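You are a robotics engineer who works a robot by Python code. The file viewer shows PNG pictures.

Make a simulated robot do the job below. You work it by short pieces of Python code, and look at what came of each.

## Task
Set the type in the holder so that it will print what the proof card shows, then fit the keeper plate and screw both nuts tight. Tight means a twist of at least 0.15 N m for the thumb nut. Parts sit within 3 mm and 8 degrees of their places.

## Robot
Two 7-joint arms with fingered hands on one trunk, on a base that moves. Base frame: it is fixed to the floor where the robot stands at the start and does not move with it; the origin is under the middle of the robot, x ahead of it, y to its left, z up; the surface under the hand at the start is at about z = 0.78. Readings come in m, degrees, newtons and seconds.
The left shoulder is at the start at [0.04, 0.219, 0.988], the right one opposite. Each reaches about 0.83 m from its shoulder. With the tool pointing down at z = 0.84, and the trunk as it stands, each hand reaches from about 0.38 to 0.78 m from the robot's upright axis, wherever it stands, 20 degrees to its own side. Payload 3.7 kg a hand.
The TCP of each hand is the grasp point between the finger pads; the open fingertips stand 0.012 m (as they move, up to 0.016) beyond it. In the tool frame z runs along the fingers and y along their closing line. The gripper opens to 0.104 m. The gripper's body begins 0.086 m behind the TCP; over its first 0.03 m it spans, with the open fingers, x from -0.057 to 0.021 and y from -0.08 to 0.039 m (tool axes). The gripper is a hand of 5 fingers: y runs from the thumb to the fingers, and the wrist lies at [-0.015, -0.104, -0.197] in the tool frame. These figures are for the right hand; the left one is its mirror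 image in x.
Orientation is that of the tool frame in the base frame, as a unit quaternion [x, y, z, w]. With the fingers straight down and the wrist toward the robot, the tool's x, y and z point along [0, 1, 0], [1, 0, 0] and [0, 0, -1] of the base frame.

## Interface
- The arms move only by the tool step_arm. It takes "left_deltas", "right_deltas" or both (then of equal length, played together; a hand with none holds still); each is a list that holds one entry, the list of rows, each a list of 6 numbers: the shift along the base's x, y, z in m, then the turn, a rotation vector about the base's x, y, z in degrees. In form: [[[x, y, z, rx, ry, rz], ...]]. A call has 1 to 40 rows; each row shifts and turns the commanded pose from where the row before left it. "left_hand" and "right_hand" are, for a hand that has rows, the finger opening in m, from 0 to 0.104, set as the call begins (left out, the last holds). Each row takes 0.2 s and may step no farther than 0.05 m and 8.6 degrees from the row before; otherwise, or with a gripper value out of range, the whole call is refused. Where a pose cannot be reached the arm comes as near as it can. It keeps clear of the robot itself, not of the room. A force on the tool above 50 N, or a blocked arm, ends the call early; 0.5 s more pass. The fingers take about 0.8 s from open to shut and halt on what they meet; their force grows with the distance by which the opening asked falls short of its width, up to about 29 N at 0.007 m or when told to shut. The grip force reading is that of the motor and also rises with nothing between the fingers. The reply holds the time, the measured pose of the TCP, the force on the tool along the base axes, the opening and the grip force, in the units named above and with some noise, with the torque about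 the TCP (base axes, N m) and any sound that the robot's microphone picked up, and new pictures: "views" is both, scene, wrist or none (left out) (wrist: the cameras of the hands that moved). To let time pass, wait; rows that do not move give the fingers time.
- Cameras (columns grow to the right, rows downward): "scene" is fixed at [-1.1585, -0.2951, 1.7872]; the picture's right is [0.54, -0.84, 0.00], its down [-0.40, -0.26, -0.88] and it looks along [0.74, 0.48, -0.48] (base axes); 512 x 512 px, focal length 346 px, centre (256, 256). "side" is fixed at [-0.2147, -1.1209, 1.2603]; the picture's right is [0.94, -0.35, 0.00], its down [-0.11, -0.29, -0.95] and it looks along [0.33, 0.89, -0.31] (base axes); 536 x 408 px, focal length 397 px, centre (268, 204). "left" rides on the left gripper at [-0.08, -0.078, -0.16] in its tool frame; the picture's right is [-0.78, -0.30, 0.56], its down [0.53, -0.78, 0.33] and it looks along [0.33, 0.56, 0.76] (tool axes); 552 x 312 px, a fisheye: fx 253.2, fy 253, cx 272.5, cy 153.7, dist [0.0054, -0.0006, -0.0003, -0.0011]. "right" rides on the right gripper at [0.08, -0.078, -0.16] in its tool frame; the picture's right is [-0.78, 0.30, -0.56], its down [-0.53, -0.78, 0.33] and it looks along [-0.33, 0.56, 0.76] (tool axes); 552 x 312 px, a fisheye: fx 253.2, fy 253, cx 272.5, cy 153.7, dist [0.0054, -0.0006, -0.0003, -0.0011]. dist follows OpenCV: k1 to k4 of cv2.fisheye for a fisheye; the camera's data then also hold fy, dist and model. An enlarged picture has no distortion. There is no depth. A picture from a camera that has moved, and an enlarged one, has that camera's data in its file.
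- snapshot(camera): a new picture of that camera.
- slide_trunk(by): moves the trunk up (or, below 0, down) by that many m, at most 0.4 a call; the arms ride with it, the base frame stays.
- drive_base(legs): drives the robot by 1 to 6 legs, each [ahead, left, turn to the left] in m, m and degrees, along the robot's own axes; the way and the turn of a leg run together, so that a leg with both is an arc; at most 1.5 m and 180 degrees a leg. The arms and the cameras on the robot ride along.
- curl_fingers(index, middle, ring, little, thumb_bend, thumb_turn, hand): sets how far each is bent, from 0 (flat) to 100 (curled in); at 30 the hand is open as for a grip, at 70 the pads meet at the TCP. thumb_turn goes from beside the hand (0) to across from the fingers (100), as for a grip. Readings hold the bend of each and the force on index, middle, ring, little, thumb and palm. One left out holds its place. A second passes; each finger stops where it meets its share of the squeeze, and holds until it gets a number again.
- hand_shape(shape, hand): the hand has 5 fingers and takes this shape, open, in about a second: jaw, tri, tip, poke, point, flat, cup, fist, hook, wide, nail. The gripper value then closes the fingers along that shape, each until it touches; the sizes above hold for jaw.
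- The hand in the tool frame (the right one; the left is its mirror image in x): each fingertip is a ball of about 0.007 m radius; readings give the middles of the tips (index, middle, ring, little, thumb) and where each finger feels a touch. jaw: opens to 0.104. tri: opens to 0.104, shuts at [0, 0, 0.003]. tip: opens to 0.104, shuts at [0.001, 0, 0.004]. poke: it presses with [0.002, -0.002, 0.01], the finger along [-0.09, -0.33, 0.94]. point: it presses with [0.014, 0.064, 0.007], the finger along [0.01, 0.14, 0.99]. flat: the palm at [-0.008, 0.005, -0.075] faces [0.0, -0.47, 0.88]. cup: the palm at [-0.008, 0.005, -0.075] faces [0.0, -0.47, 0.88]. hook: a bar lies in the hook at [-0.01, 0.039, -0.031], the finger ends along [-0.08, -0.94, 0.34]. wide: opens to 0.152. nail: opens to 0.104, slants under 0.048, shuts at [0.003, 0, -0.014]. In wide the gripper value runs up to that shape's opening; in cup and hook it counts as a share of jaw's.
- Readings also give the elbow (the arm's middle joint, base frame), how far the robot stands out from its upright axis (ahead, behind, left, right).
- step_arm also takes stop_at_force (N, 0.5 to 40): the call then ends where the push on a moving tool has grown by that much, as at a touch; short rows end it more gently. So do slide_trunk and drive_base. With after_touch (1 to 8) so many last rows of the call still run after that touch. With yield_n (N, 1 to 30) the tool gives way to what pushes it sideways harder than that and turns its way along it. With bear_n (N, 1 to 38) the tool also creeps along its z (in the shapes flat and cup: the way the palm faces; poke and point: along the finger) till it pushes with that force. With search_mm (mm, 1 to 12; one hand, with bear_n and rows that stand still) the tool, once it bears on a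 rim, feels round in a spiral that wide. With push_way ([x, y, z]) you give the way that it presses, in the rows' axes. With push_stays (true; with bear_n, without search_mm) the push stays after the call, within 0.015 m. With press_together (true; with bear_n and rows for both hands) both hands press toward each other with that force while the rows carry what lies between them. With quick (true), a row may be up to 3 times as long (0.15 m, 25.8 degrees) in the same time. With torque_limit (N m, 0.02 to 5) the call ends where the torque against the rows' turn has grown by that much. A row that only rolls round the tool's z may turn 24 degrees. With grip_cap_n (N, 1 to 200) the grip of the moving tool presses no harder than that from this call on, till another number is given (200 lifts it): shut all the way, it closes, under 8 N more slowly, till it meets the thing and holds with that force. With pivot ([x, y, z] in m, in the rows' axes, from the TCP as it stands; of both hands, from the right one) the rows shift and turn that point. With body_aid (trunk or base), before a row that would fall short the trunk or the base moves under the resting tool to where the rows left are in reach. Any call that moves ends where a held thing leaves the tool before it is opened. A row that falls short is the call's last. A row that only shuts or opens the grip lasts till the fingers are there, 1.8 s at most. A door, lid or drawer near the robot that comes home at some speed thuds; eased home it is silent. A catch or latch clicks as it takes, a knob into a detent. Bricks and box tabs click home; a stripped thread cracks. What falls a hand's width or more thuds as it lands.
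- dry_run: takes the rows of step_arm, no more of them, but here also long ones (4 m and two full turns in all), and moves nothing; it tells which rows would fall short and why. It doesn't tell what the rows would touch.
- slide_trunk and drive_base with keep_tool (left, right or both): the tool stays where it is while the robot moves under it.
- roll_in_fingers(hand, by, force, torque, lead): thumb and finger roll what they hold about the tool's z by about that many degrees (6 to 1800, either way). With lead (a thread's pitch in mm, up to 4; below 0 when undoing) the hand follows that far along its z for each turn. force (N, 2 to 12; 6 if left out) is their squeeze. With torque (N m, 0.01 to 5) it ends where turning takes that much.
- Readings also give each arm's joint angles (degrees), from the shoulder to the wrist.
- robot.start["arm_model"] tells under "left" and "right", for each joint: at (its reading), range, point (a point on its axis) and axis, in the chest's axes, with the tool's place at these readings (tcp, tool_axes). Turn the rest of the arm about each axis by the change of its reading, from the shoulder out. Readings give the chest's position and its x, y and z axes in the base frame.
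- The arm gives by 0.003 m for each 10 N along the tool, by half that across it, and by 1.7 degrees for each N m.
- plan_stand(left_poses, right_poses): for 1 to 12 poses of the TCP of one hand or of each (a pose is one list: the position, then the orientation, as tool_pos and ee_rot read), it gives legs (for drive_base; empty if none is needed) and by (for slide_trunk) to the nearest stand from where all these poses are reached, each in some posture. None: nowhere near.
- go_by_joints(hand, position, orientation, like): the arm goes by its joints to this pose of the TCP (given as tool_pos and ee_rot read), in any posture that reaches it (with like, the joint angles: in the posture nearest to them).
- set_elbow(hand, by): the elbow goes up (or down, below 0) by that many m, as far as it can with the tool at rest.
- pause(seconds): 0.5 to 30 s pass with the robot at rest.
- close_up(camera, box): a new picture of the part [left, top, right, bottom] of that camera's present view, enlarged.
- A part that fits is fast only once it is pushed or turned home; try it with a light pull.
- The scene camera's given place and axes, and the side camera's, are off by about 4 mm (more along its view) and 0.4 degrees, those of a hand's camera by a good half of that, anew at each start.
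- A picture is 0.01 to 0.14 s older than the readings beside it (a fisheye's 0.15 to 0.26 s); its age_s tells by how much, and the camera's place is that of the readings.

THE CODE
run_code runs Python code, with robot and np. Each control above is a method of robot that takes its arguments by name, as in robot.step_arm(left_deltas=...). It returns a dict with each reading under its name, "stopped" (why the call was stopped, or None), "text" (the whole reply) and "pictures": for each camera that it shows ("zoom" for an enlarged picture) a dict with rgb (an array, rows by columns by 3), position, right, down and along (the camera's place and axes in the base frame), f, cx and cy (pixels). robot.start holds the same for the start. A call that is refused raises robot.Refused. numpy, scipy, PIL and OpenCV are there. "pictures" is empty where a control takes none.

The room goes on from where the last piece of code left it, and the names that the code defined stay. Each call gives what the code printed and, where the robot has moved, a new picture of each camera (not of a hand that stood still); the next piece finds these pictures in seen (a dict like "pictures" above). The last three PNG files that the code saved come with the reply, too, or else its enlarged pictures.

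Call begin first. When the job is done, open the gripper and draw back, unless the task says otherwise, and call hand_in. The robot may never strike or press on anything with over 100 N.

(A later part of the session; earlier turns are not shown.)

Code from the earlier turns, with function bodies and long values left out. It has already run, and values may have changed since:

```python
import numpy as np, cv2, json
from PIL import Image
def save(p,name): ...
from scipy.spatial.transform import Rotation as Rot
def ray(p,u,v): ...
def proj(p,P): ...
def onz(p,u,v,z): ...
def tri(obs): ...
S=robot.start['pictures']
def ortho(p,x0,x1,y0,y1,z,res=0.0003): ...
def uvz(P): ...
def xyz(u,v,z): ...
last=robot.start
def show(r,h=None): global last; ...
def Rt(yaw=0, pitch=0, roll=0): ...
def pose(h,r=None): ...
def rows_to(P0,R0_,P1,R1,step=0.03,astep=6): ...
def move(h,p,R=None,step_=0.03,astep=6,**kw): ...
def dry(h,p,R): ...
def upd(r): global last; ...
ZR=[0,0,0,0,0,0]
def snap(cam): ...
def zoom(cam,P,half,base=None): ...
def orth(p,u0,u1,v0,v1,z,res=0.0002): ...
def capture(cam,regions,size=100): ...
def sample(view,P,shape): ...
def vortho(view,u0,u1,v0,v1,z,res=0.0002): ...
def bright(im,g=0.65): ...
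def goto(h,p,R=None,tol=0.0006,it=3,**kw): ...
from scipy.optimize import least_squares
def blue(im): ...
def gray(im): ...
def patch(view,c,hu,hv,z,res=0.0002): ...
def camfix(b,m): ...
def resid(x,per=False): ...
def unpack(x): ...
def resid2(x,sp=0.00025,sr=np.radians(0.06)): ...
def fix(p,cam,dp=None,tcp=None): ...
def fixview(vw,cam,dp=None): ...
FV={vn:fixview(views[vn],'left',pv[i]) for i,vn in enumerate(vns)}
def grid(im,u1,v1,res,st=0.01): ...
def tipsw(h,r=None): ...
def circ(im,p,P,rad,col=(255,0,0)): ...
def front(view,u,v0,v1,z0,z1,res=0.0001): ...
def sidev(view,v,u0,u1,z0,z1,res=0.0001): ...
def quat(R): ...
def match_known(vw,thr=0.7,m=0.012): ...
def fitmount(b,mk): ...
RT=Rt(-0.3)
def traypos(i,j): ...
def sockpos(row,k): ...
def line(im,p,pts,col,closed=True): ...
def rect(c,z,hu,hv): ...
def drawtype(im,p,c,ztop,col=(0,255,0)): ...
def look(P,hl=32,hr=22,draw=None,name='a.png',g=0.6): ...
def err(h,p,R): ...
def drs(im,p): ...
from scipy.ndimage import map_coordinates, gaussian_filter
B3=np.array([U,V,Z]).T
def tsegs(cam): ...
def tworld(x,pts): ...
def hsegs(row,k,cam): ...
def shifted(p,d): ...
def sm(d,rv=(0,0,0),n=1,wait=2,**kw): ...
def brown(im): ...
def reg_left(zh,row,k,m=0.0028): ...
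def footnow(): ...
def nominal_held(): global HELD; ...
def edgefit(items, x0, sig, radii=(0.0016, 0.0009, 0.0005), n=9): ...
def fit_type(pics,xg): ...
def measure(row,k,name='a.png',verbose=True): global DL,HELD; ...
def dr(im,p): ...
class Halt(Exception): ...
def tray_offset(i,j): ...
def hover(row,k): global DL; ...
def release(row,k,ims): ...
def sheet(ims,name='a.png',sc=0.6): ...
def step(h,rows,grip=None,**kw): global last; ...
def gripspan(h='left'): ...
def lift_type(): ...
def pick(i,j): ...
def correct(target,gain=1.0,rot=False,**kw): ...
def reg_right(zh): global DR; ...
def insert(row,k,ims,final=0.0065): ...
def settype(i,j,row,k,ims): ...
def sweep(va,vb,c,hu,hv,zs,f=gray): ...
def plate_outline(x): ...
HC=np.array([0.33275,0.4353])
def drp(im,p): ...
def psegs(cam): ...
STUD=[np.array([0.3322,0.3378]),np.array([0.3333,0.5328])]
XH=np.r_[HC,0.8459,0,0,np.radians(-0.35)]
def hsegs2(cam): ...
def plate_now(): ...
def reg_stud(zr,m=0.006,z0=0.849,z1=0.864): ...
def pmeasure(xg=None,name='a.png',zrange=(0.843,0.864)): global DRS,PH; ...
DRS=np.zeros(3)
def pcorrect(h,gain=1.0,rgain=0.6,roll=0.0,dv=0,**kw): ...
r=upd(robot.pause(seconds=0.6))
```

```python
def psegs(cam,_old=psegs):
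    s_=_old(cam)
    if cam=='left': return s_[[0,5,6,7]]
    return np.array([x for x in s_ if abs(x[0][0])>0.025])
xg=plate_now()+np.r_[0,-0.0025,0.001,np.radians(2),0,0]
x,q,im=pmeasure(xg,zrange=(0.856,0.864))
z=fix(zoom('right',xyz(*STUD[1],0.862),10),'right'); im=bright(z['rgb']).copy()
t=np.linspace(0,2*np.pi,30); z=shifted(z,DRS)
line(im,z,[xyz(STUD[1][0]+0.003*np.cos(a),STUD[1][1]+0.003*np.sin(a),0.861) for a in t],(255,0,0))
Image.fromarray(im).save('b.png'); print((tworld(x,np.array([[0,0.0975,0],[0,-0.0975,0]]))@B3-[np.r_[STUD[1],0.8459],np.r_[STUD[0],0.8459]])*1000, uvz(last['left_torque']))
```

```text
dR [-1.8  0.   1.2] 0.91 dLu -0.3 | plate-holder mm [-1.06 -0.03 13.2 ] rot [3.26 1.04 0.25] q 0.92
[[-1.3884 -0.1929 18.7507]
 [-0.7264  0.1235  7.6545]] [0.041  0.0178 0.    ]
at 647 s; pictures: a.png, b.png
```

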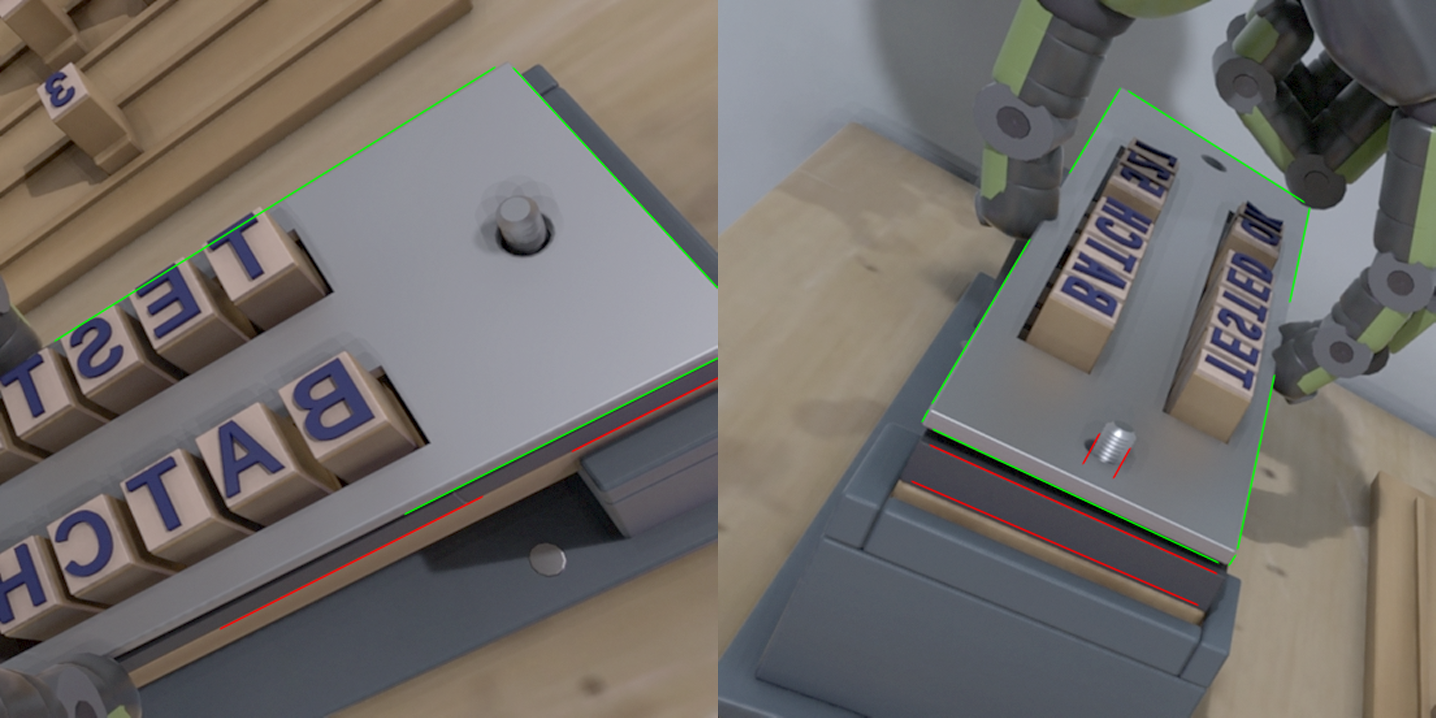

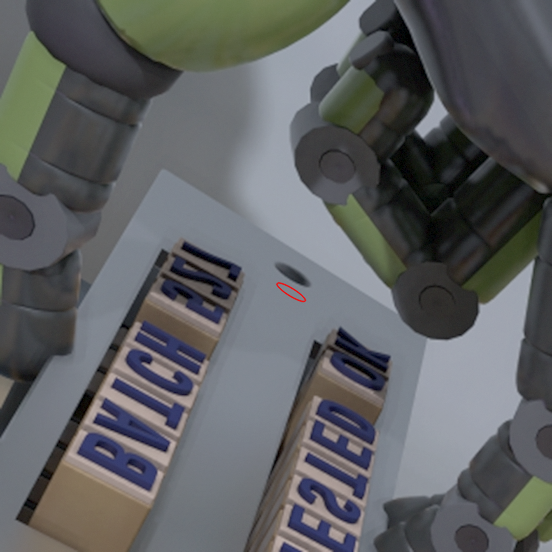

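```python
r=sm((0.0013,0,0),(0,0,-0.2),n=2,wait=2,stop_at_force=4); r=upd(robot.pause(seconds=0.5)); print('F',uvz(r['left_mean force']))
x,q,im=pmeasure(zrange=(0.856,0.864),name=None); print((tworld(x,np.array([[0,0.0975,0],[0,-0.0975,0]]))@B3-[np.r_[STUD[1],0.8459],np.r_[STUD[0],0.8459]])*1000)
r=sm((0,0,-0.003),(-1,0,0),n=6,wait=0,stop_at_force=3); r=upd(robot.pause(seconds=0.5)); print('F',uvz(r['left_mean force']))
x,q,im=pmeasure(zrange=(0.856,0.864)); print((tworld(x,np.array([[0,0.0975,0],[0,-0.0975,0]]))@B3-[np.r_[STUD[1],0.8459],np.r_[STUD[0],0.8459]])*1000)
```

```text
F [-0.2986 -0.0758 -1.14  ]
dR [-1.8  0.   1.3] 0.86 dLu -0.5 | plate-holder mm [ 0.89  0.77 13.16] rot [1.37 1.2  0.13] q 0.94
[[ 0.7394  0.737  15.4759]
 [ 1.0466  0.7938 10.8347]]
F [-0.3336  0.1625 -0.8   ]
dR [-1.7  0.   1.3] 0.9 dLu 0.5 | plate-holder mm [ 0.95 -0.66 10.09] rot [0.34 0.79 0.09] q 0.96
[[ 0.8501 -0.6654 10.6663]
 [ 1.0497 -0.6598  9.5084]]
at 650 s; pictures: scene, side, a.png
```

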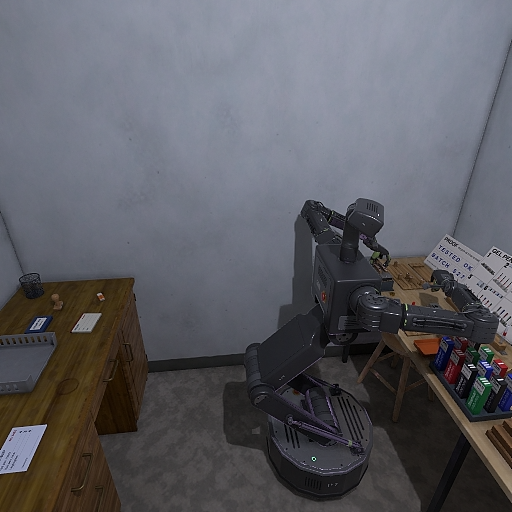

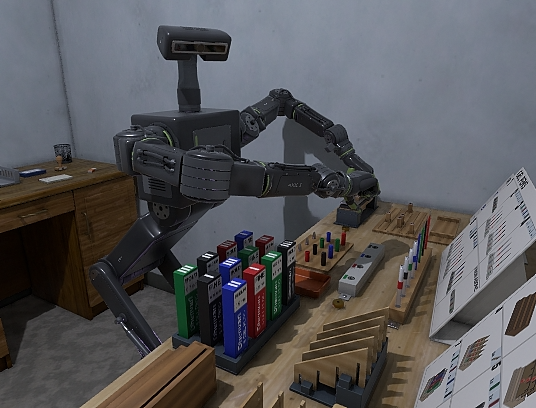

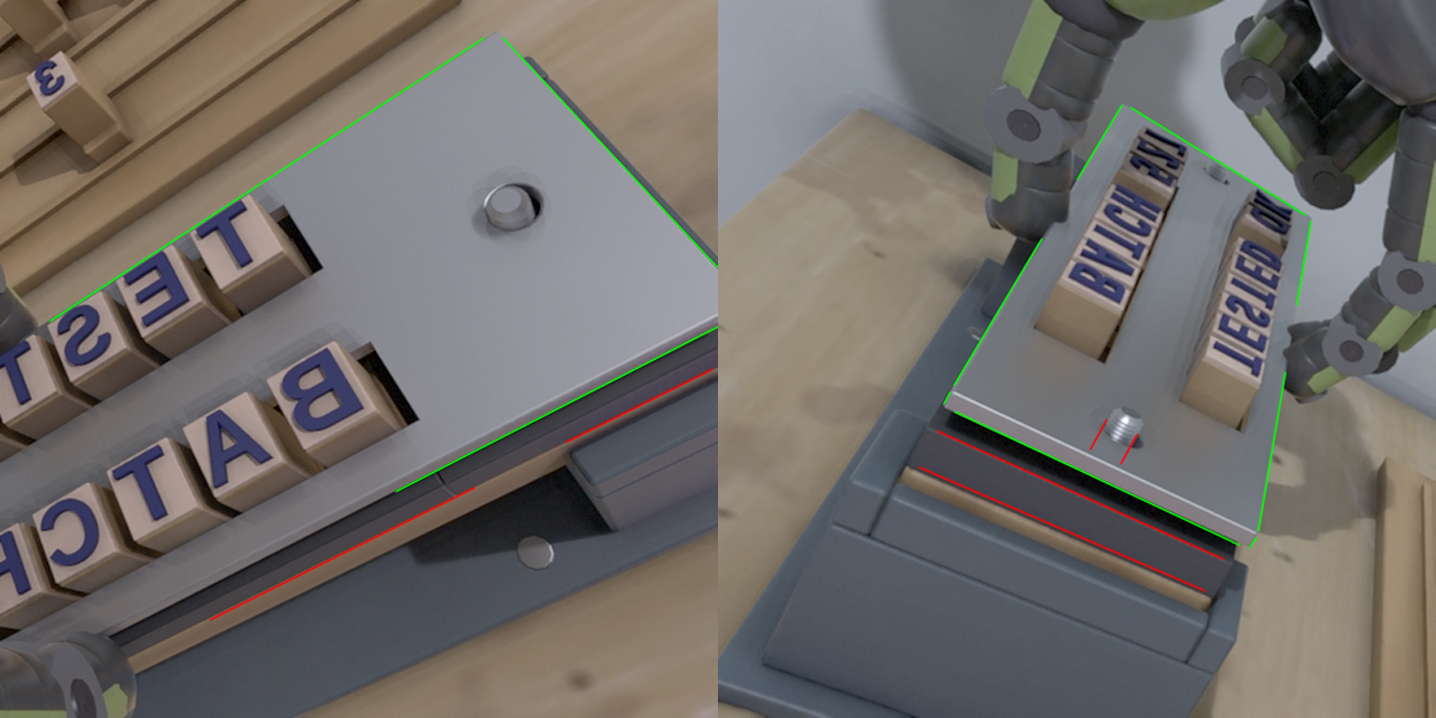

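```python
r=sm((-0.0005,0,-0.0065),n=11,wait=0,stop_at_force=3); r=upd(robot.pause(seconds=0.5)); print('F',uvz(r['left_mean force']),(plate_now()-XH)[:3]*1000)
r=step('left',[ZR]*4,grip=0.072); print(r['left_finger forces'])
r=sm((0,0,0.06),n=6,wait=2); upd(robot.pause(seconds=0.5))
bl=fix(snap('left'),'left'); br=fix(snap('right'),'right')
zr=fix(zoom('right',xyz(HC[0],0.385,0.855),34,br),'right'); d,q0=reg_stud(zr,z0=0.852,z1=0.864); print(d,q0); zr=shifted(zr,d)
x,q=edgefit([(zr,lambda x:tworld(x,psegs('right')))],XH+np.r_[0,0,0.004,0,0,0],np.r_[0.001,0.0005,0.002,[0.02]*3]); print((x-XH)[:3]*1000,np.degrees((x-XH)[3:]),q)
Image.fromarray(cv2.resize(bright(zr['rgb']),None,fx=1.5,fy=1.5,interpolation=cv2.INTER_CUBIC)).save('a.png')
r=upd(robot.hand_shape(shape='tip',hand='left')); step('left',[ZR],grip=0.034)
move('left',(0.37,0.36,0.93),RT); upd(robot.pause(seconds=0.6))
NV1=fixview(capture('left',[(0.30,0.40,0.24,0.36,0.79)],size=70),'left')
Image.fromarray(grid(bright(vortho(NV1,0.30,0.40,0.23,0.36,0.79,0.00015)),0.40,0.36,0.00015)).save('b.png')
```

```text
F [-0.4758 -0.2404 -0.72  ] [1.6149 0.6046 2.7906]
[0.0, 0.0, 0.0, 0.0, 0.0, 0.0]
[-0.0017  0.      0.0014] 0.908285915851593
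[0.5137 0.7639 3.5622] [-0.0255  0.1661  0.0388] 0.9583333333333334
at 662 s; pictures: scene, left, side, a.png, b.png
```

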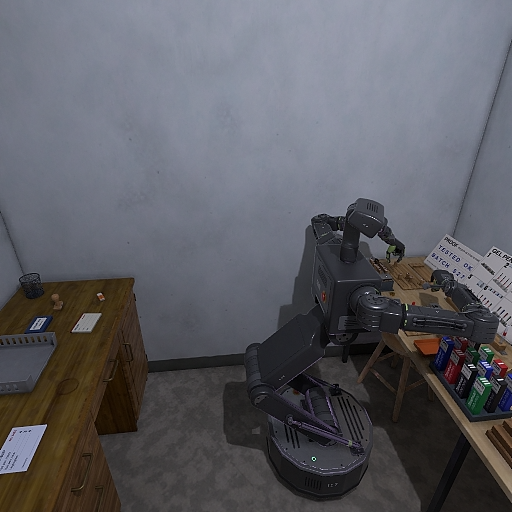

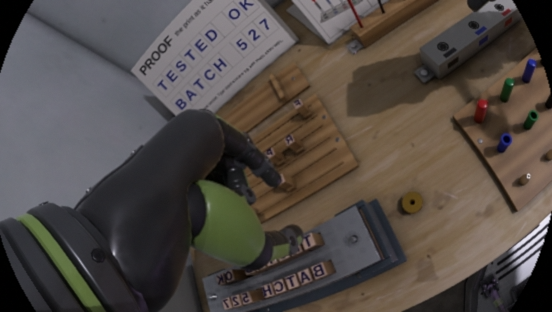

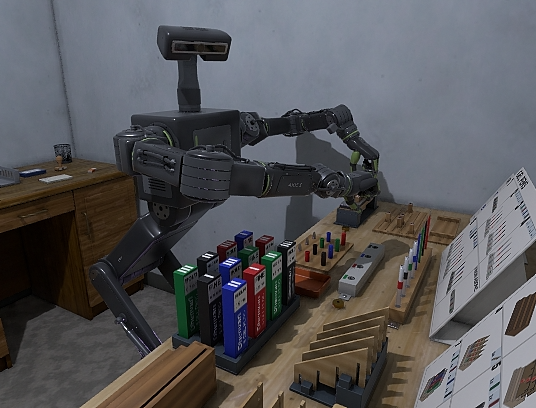

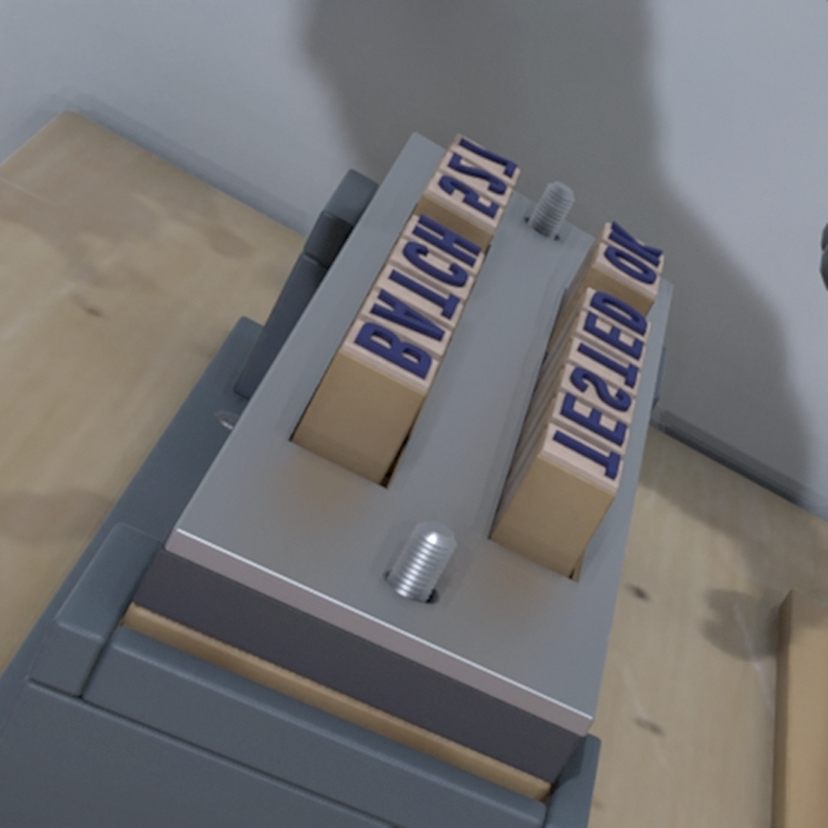

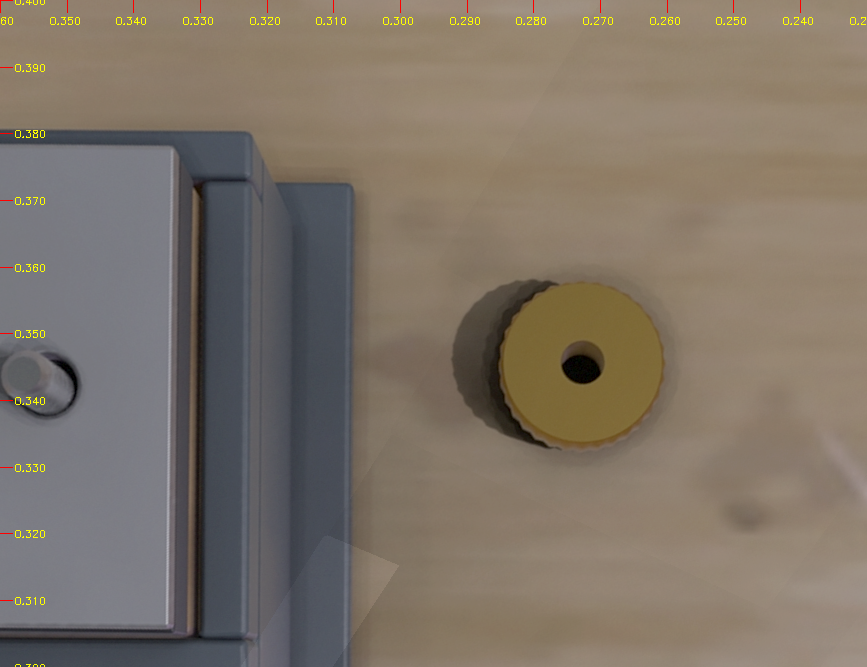

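```python
N1=np.array([0.3457,0.2726])
br=fix(snap('right'),'right'); zr=fix(zoom('right',xyz(*STUD[0],0.857),12,br),'right'); d,q0=reg_stud(zr,z0=0.852,z1=0.864); print(d,q0)
zn=shifted(fix(zoom('right',xyz(*N1,0.785),16,br),'right'),d); zr=shifted(zr,d)
a=bright(sidev(dict(base=zn,tiles=[]),N1[1]-0.012,N1[0]-0.02,N1[0]+0.015,0.772,0.807,0.00005))
b=bright(sidev(dict(base=zr,tiles=[]),STUD[0][1]-0.003,STUD[0][0]-0.0175,STUD[0][0]+0.0175,0.838,0.873,0.00005))
Image.fromarray(np.hstack([a,b])).save('a.png'); print(uvz(zn['position']))
for k in 'ACEFG':
    print(k,sweep(NV1,FV[k],N1,0.016,0.016,np.arange(0.782,0.80,0.0005),f=lambda im:brown(im)))
```

```text
[-0.0017  0.      0.0013] 0.8178486824035645
[0.3114 0.0028 1.0153]
A (np.float64(0.7879999999999994), np.float32(0.75160325))
C (np.float64(0.7894999999999992), np.float32(0.78960264))
E (np.float64(0.7859999999999996), np.float32(0.6786982))
F (np.float64(0.7879999999999994), np.float32(0.7452888))
G (np.float64(0.7904999999999991), np.float32(0.8682319))
at 662 s; pictures: a.png
```

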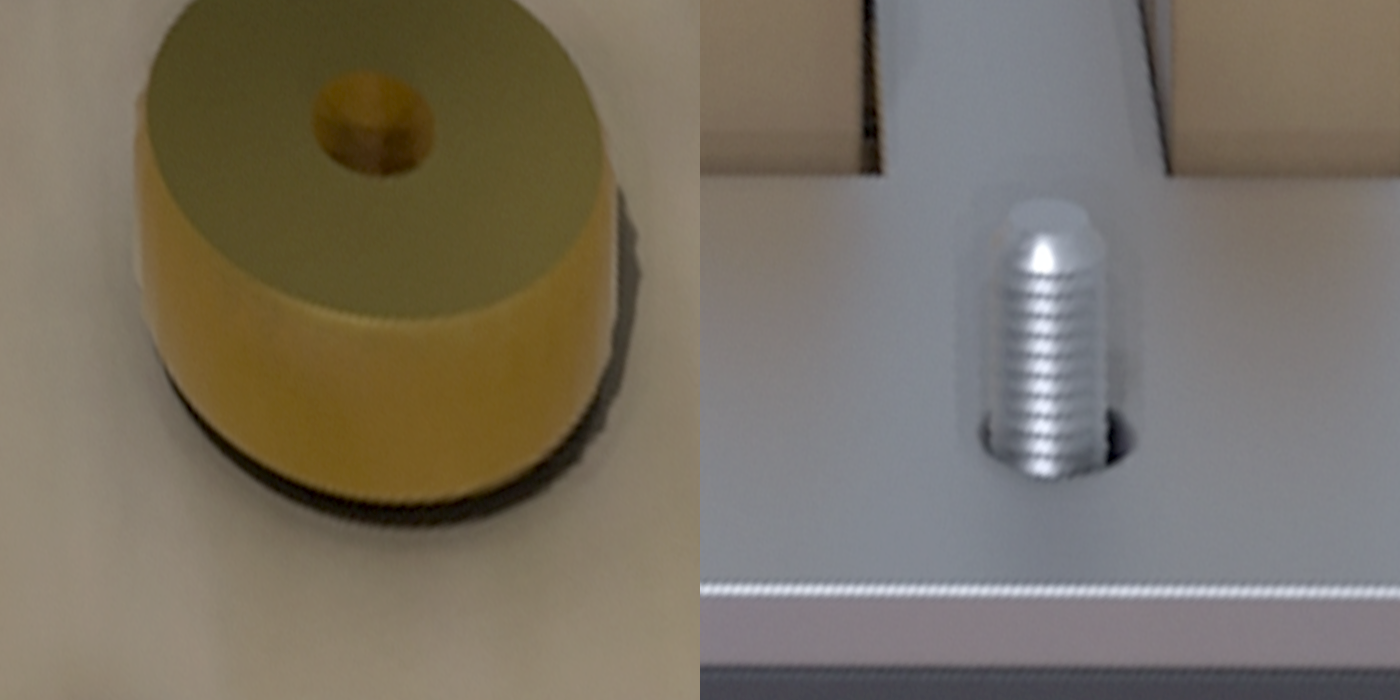

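```python
RN=Rt(-40)
print(dry('left',(*N1,0.793),RN)[:80])
move('left',(*N1,0.91),RN,grip=0.034)
r=move('left',(*N1,0.83),RN,step_=0.008,stop_at_force=3)
r=move('left',(*N1,0.812),RN,step_=0.004,stop_at_force=3); r=upd(robot.pause(seconds=0.6)); show(r,'left'); print(uvz(tipsw('left')),r['left_finger forces'])
tt=np.linspace(0,2*np.pi,40)
def ring(c,z,rad): return [xyz(c[0]+rad*np.cos(a),c[1]+rad*np.sin(a),z) for a in tt]
def drn(im,p):
    line(im,p,ring(N1,0.791,0.012),(0,255,0)); line(im,p,ring(N1,0.791,0.0032),(0,255,0))
    for i in(0,4): circ(im,p,tipsw('left')[i],0.007)
ps=look(xyz(*N1,0.80),hl=45,hr=50,draw=drn)
```

```text
every row is in reach
left fingertips at the last pose, as now bent (base frame)
t 669.5 stopped None
left uvz [0.3461 0.2722 0.8129] q [1.0, 0.003, 0.0, 0.001] F [ 0.2175 -0.052  -0.2   ] w 0.032 g 0.1 elbow [0.0365 0.5201 1.0178] J [20.8, 77.7, -30.0, 123.0, 75.4, -52.0, 0.1]
[[0.3647 0.2572 0.809 ]
 [0.348  0.2821 0.8608]
 [0.357  0.296  0.8681]
 [0.3633 0.3051 0.8741]
 [0.3263 0.2879 0.8097]] [0.1, 0.0, 0.0, 0.1, 0.0, 0.0]
at 670 s; pictures: scene, left, side, a.png
```

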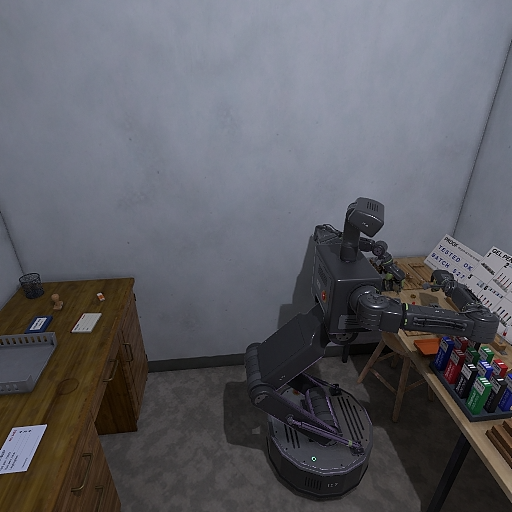

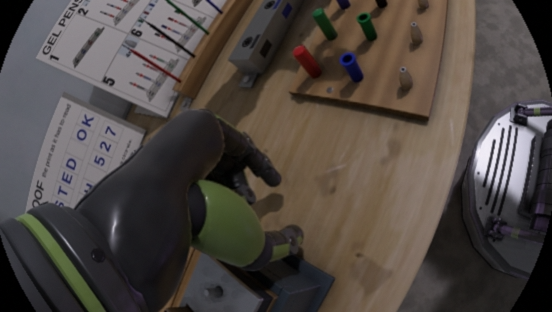

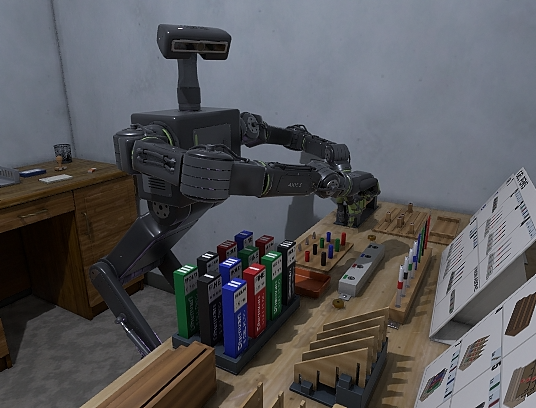

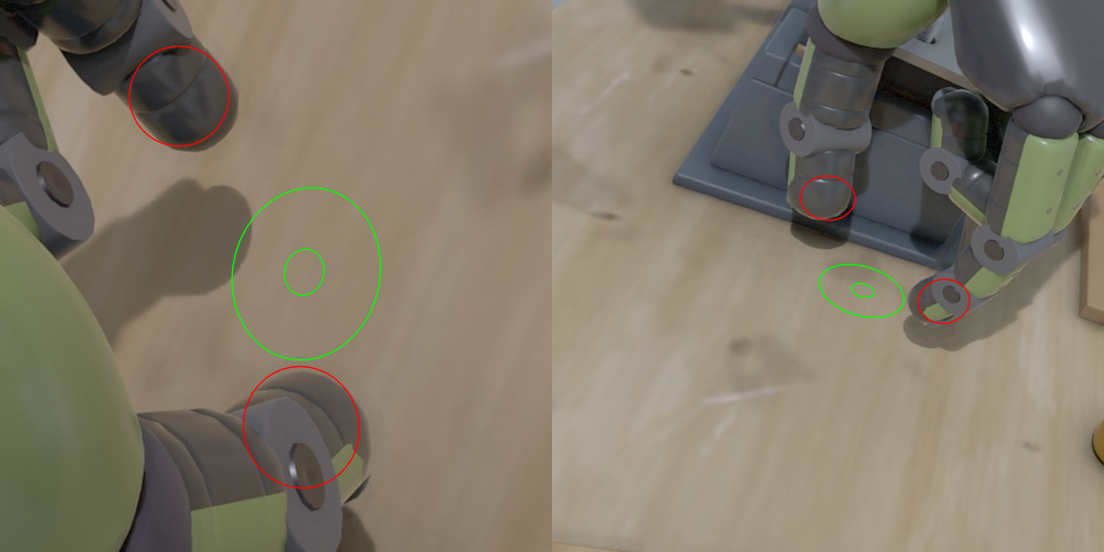

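```python
print(last['text'][-400:])
r=sm((0,0,0.11),n=6,wait=2); print([l for l in r['text'].split('\n') if 'sound' in l.lower() or 'hear' in l.lower()])
upd(robot.pause(seconds=0.6))
br=fix(snap('right'),'right'); bl=fix(snap('left'),'left')
Image.fromarray(np.vstack([cv2.resize(bright(b['rgb']),None,fx=2,fy=2,interpolation=cv2.INTER_CUBIC) for b in(bl,br)])).save('a.png')
z=robot.close_up(camera='side',box=[310,180,430,340])['pictures']['zoom']; save(z,'b.png')
print(uvz(onz(S['side'],372,237,0.787)))
```

```text
], [0.0001, -0.0229, 0.0031]]
right_joint angles: [90.6, 22.0, -101.0, 93.6, 104.3, -7.4, -15.0]
right_elbow: [-0.0793, -0.4223, 1.0839]
trunk travel left (down, up): [-0.323, 0.148]
robot x, y, heading: [-0.038, 0.0437, -51.3]
stands out: [0.547, 0.387, 0.602, 0.385]
chest position: [-0.0391, 0.0429, 1.0865]
chest axes: [[0.6246, -0.781, -0.0015], [0.781, 0.6246, -0.0015], [0.0021, -0.0002, 1.0]]
[]
[0.4436 0.2383 0.787 ]
at 672 s; pictures: scene, left, side, a.png, b.png
```

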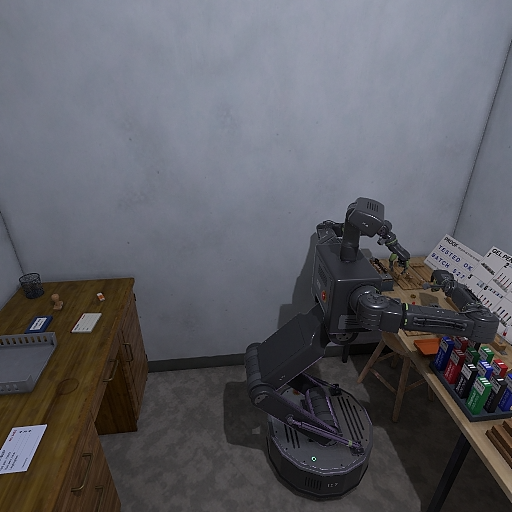

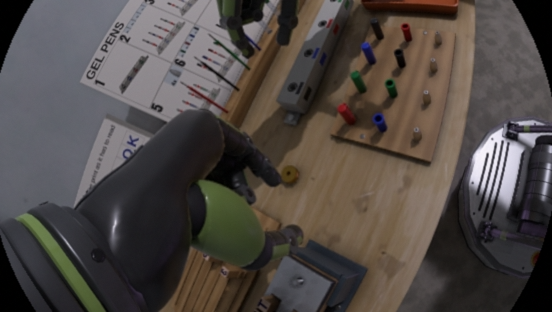

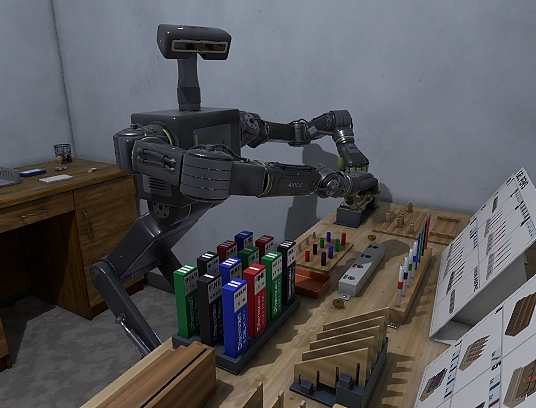

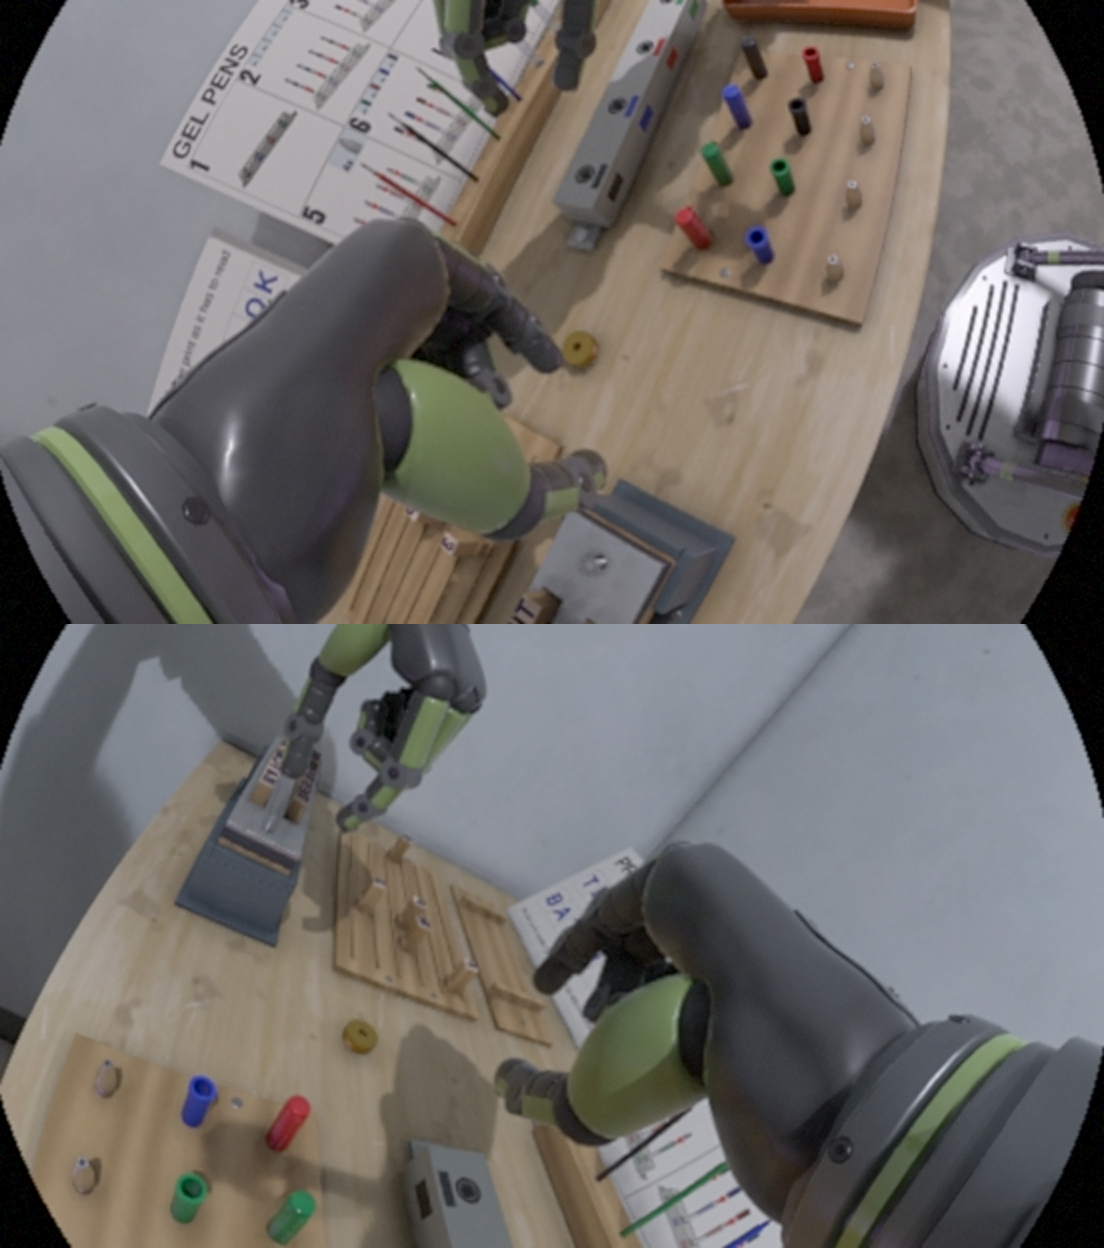

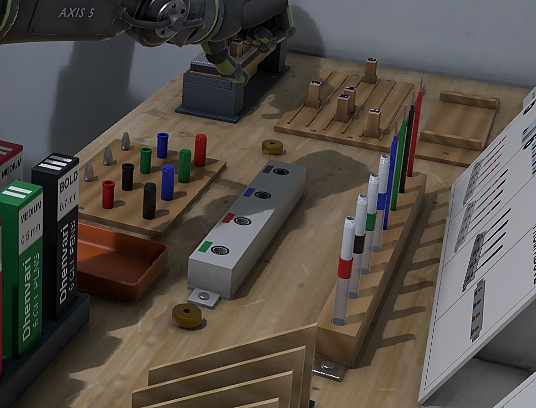

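```python
ROBS=Rt(72,-35)
r=move('right',(0.42,0.02,0.96),ROBS,step_=0.02); show(r,'right')
r=move('left',(0.44,0.26,0.90),Rt(-15),step_=0.02); r=upd(robot.pause(seconds=0.7)); show(r,'left')
def yellow(im): im=im.astype(np.float32); return ((im[...,0]+im[...,1])/2-im[...,2])/(im.sum(-1)/3+10)
def find_nut(cam,c,z,half=0.03,name=None,zh=40):
    b=fix(snap(cam),cam); zz=fix(zoom(cam,xyz(c[0],c[1],z),zh,b),cam); r_=0.00015
    im=vortho(dict(base=b,tiles=[zz]),c[0]-half,c[0]+half,c[1]-half,c[1]+half,z,r_)
    y=gaussian_filter(yellow(im),1.5); mask=(y>0.62).astype(np.uint8)
    n,lab,st,cen=cv2.connectedComponentsWithStats(mask); k=1+np.argmax(st[1:,4]); mask=(lab==k)
    # the far half of the outline belongs to the top face
    cont=max(cv2.findContours(mask.astype(np.uint8),cv2.RETR_EXTERNAL,cv2.CHAIN_APPROX_NONE)[0],key=len)[:,0].astype(float)
    pts=np.stack([c[0]+half-cont[:,1]*r_,c[1]+half-cont[:,0]*r_],1); c0=pts.mean(0); w=c0-uvz(b['position'])[:2]; w/=np.linalg.norm(w)
    far=pts[(pts-c0)@w>0.001]
    s_=least_squares(lambda q:(np.linalg.norm(far-q,axis=1)-0.012)/0.0003,c0,loss='cauchy',x_scale=0.001); q=s_.x
    im=bright(im).copy(); cv2.circle(im,(int(round((c[1]+half-q[1])/r_)),int(round((c[0]+half-q[0])/r_))),80,(255,0,0),1); cv2.circle(im,(int(round((c[1]+half-q[1])/r_)),int(round((c[0]+half-q[0])/r_))),21,(255,0,0),1)
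    if name: Image.fromarray(im).save(name)
    return q,float((np.abs(s_.fun)<1.5).mean()),im
q,ok,im=find_nut('left',(0.444,0.238),0.791,name='a.png'); print(q,ok); N1=q
```

```text
t 674.1 stopped None
right uvz [0.4217 0.0198 0.9606] q [0.533, 0.791, 0.249, 0.168] F [0.1409 0.0123 0.2   ] w 0.0311 g 0.0 elbow [ 0.2178 -0.4278  1.0662] J [85.7, 41.6, -88.3, 105.5, 113.9, -20.0, -28.9]
t 676.3 stopped None
left uvz [0.44   0.2612 0.9014] q [0.977, 0.215, 0.001, -0.002] F [-1.179  -0.3161  0.    ] w 0.032 g 0.1 elbow [0.1364 0.4746 0.9805] J [48.8, 57.7, -34.4, 113.8, 60.1, -82.1, 26.4]
[0.4401 0.2391] 1.0
at 676 s; pictures: scene, right, left, side, a.png
```

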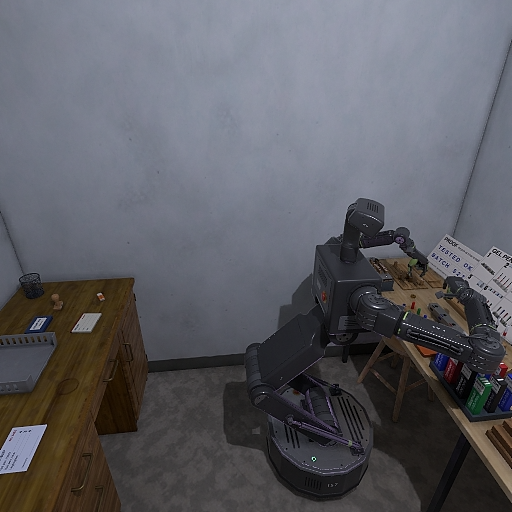

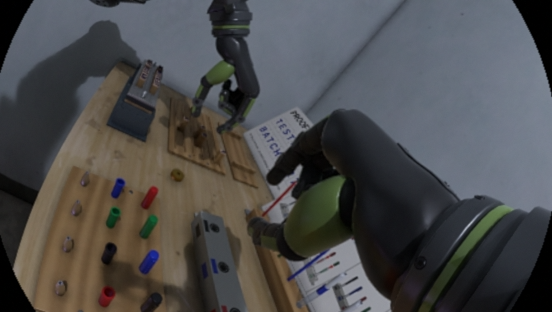

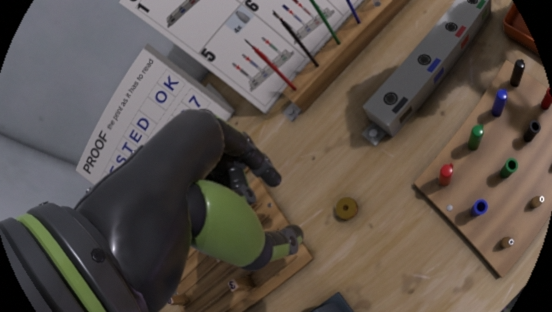

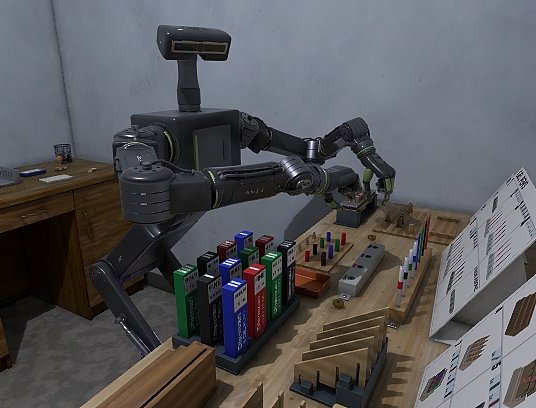

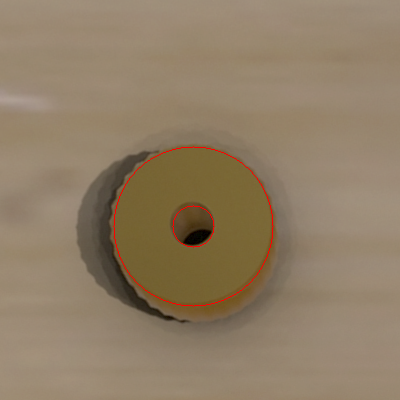

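```python
r=upd(robot.set_elbow(hand='left',by=0.08)); show(r,'left')
RN=Rt(-15)
r=move('left',(*N1,0.85),RN,step_=0.012,stop_at_force=3)
r=move('left',(*N1,0.812),RN,step_=0.005,stop_at_force=3); r=upd(robot.pause(seconds=0.6)); show(r,'left')
q,ok,im=find_nut('left',N1,0.791,name='b.png'); print(q,ok,uvz(tipsw('left'))[[0,4]])
ps=look(xyz(*N1,0.80),hl=45,hr=30,draw=drn)
```

```text
t 677.7 stopped None
left uvz [0.4412 0.2609 0.8995] q [0.977, 0.215, 0.001, -0.002] F [-0.0916 -0.5759 -0.8   ] w 0.032 g 0.1 elbow [0.1288 0.4956 1.0597] J [74.6, 67.4, -69.2, 113.6, 67.3, -66.9, 33.9]
t 682.9 stopped None
left uvz [0.4406 0.2401 0.8108] q [0.975, 0.22, 0.0, 0.001] F [-0.8576  0.0669 -0.8   ] w 0.032 g 0.1 elbow [0.1346 0.4901 1.0277] J [65.7, 64.4, -75.6, 113.1, 53.4, -57.3, 42.2]
[0.4412 0.2391] 1.0 [[0.4638 0.2343 0.8069]
 [0.4161 0.2458 0.8077]]
at 683 s; pictures: scene, left, side, b.png, a.png
```

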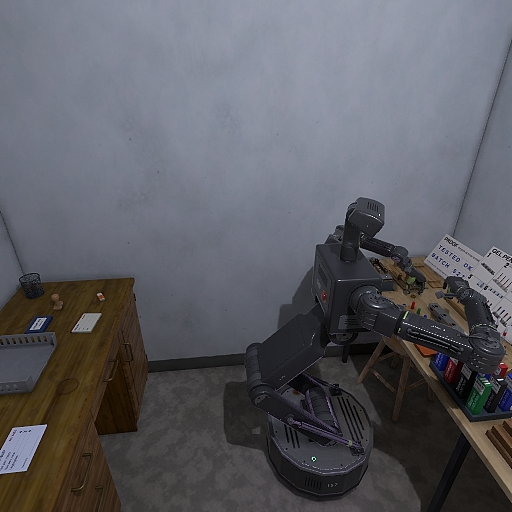

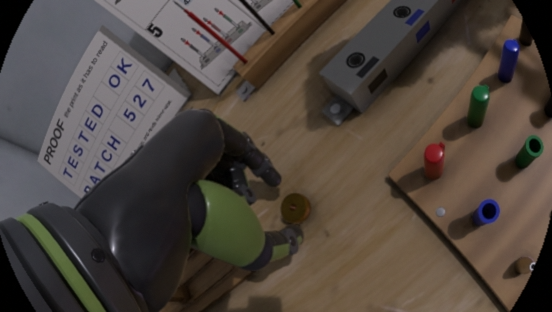

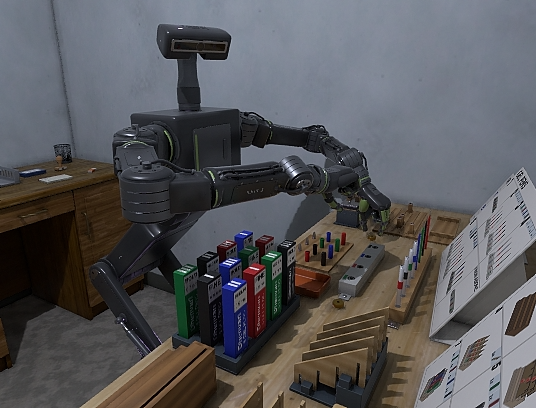

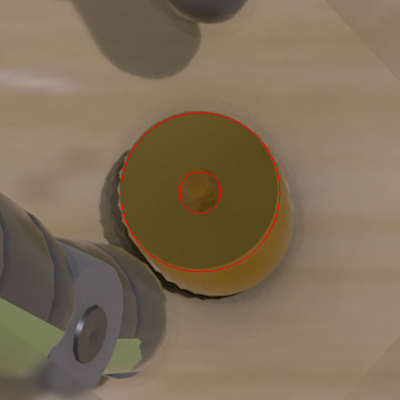

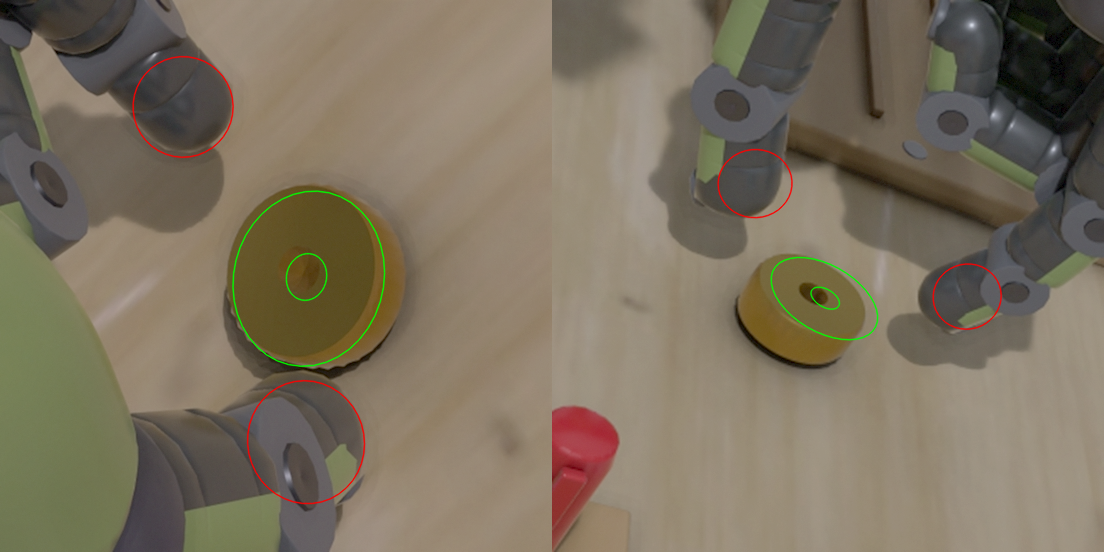

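```python
def grab_nut(h,N,ztop=0.791):
    global last
    def smh(d,n=1,wait=2,**kw):
        row=[float(a) for a in np.r_[B3@np.array(d),0,0,0]/n]; return step(h,[row]*n+[ZR]*wait,**kw)
    q,ok,im=find_nut(h,N,ztop); mid=uvz(tipsw(h))[[0,4]].mean(0); e=q-mid[:2]; z=uvz(pose(h)[0])[2]
    smh((e[0]*0.6,e[1]*0.6,0.797-z),n=5,wait=1,stop_at_force=3)
    for it in range(5):
        upd(robot.pause(seconds=0.5)); q,ok,im=find_nut(h,N,ztop); mid=uvz(tipsw(h))[[0,4]].mean(0); e=q-mid[:2]; print(' centring',np.round(e*1000,1),ok,round(mid[2],4))
        if np.abs(e).max()<0.0011 or it==4: break
        smh((e[0]*0.5,e[1]*0.5,0))
    r=smh((0,0,-0.010),n=16,wait=0,stop_at_force=2); r=upd(robot.pause(seconds=0.5)); print('touch z',uvz(pose(h)[0])[2],uvz(r[h+'_mean force']),r[h+'_finger forces'])
    q,ok,im=find_nut(h,N,ztop); mid=uvz(tipsw(h))[[0,4]].mean(0); print(' off',np.round((q-mid[:2])*1000,1))
    r=step(h,[ZR]*4,grip=0.0,grip_cap_n=6); r=upd(robot.pause(seconds=0.5)); print('span',gripspan(h),r[h+'_finger forces'],r.get(h+'_touch'),uvz(r[h+'_mean force']))
    r=smh((0,0,0.012),n=4,wait=2); print('span',gripspan(h),r[h+'_finger forces'],r.get(h+'_touch'))
grab_nut('left',q)
ps=look(xyz(*N1,0.802),hl=36,hr=22)
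```

```text
centring [ 0.6 -1.2] 1.0 0.7932
 centring [-0.6  0.7] 1.0 0.7932
  [stop] stopped in row 13 (left hand): the force on the to
touch z 0.7921 [-0.0111  0.1268  0.87  ] [0.9, 0.0, 0.1, 0.0, 0.3, 0.0]
 off [-0.1  2.4]
span 0.02601480347801997 [6.2, 0.0, 0.0, 0.1, 6.1, 0.0] [[0.0007, 0.0114, 0.005], None, None, None, [-0.0007, -0.0145, 0.003]] [0.2924 0.1463 0.19  ]
span 0.024045581714735035 [5.8, 0.0, 0.0, 0.1, 5.9, 0.0] [[-0.0006, 0.011, 0.005], None, None, None, [-0.0019, -0.0129, 0.0027]]
at 694 s; pictures: scene, left, side, a.png
```

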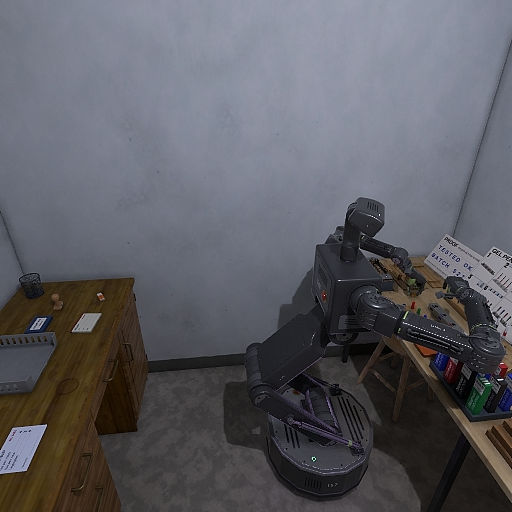

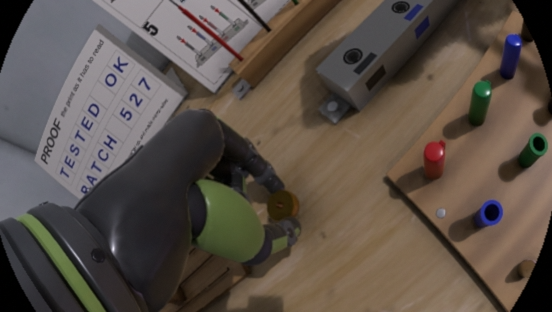

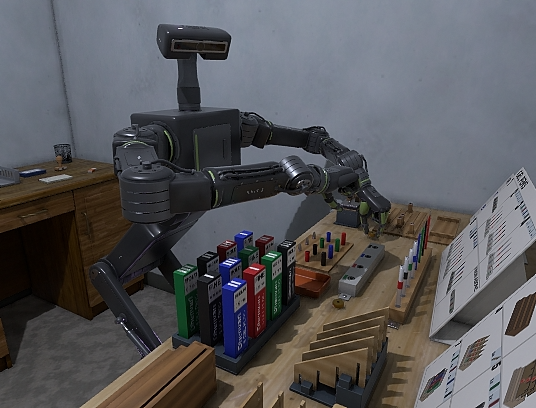

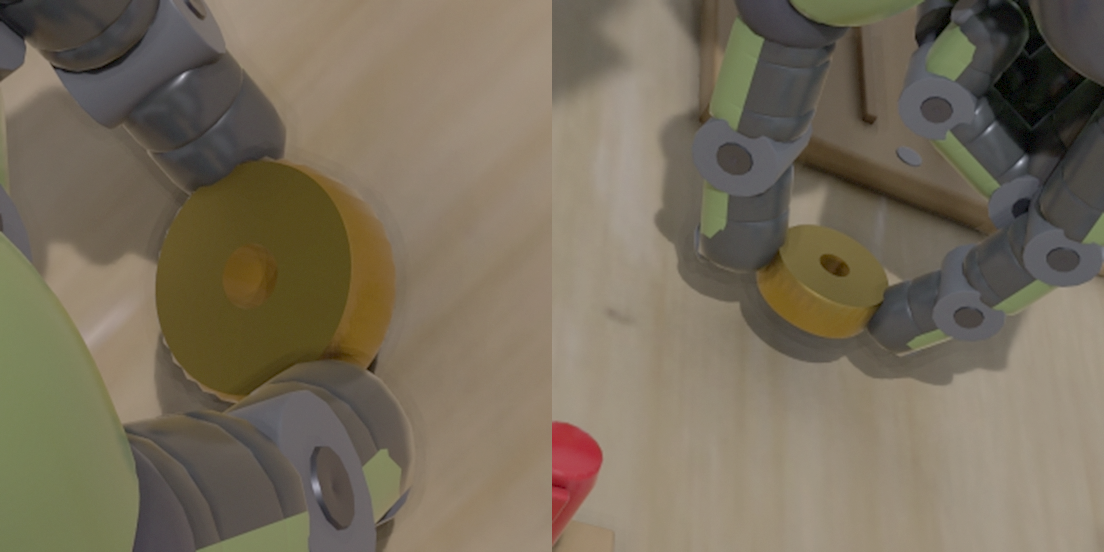

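```python
sm((0,0,0.10),n=6,wait=1)
r=move('left',(STUD[0][0]+0.002,STUD[0][1],0.905),Rt(10),step_=0.015); print(gripspan())
r=move('right',(0.44,0.13,0.93),ROBS,step_=0.02); show(r,'right')
r=upd(robot.pause(seconds=0.6)); show(r,'left')
ZP=0.8497
NV2=fixview(capture('left',[(0.295,0.37,0.315,0.39,0.85)],size=80),'left')
ims=[]
for vw in(NV1,NV2):
    a=bright(vortho(vw,0.295,0.37,0.315,0.385,ZP,0.0001)).copy(); b=bright(vortho(vw,0.32,0.345,0.325,0.35,0.8607,0.0001))
    a[:250,:250]=b; ims.append(a)
Image.fromarray(np.hstack(ims)).save('a.png')
```

```text
0.02464224015790772
t 699.5 stopped None
right uvz [0.4402 0.1305 0.9302] q [0.534, 0.791, 0.249, 0.169] F [-0.0916 -0.5759  0.4   ] w 0.0309 g 0.0 elbow [ 0.2725 -0.3305  1.0851] J [90.2, 21.6, -100.3, 92.8, 104.4, -8.0, -15.4]
t 700.1 stopped None
left uvz [0.3343 0.3392 0.9039] q [0.907, 0.422, 0.002, -0.002] F [-0.6278 -0.1259 -0.3   ] w 0.0192 g 5.5 elbow [0.0116 0.5323 1.0901] J [70.0, 90.1, -66.5, 135.1, 60.8, -72.8, 60.3]
at 700 s; pictures: scene, right, left, side, a.png
```

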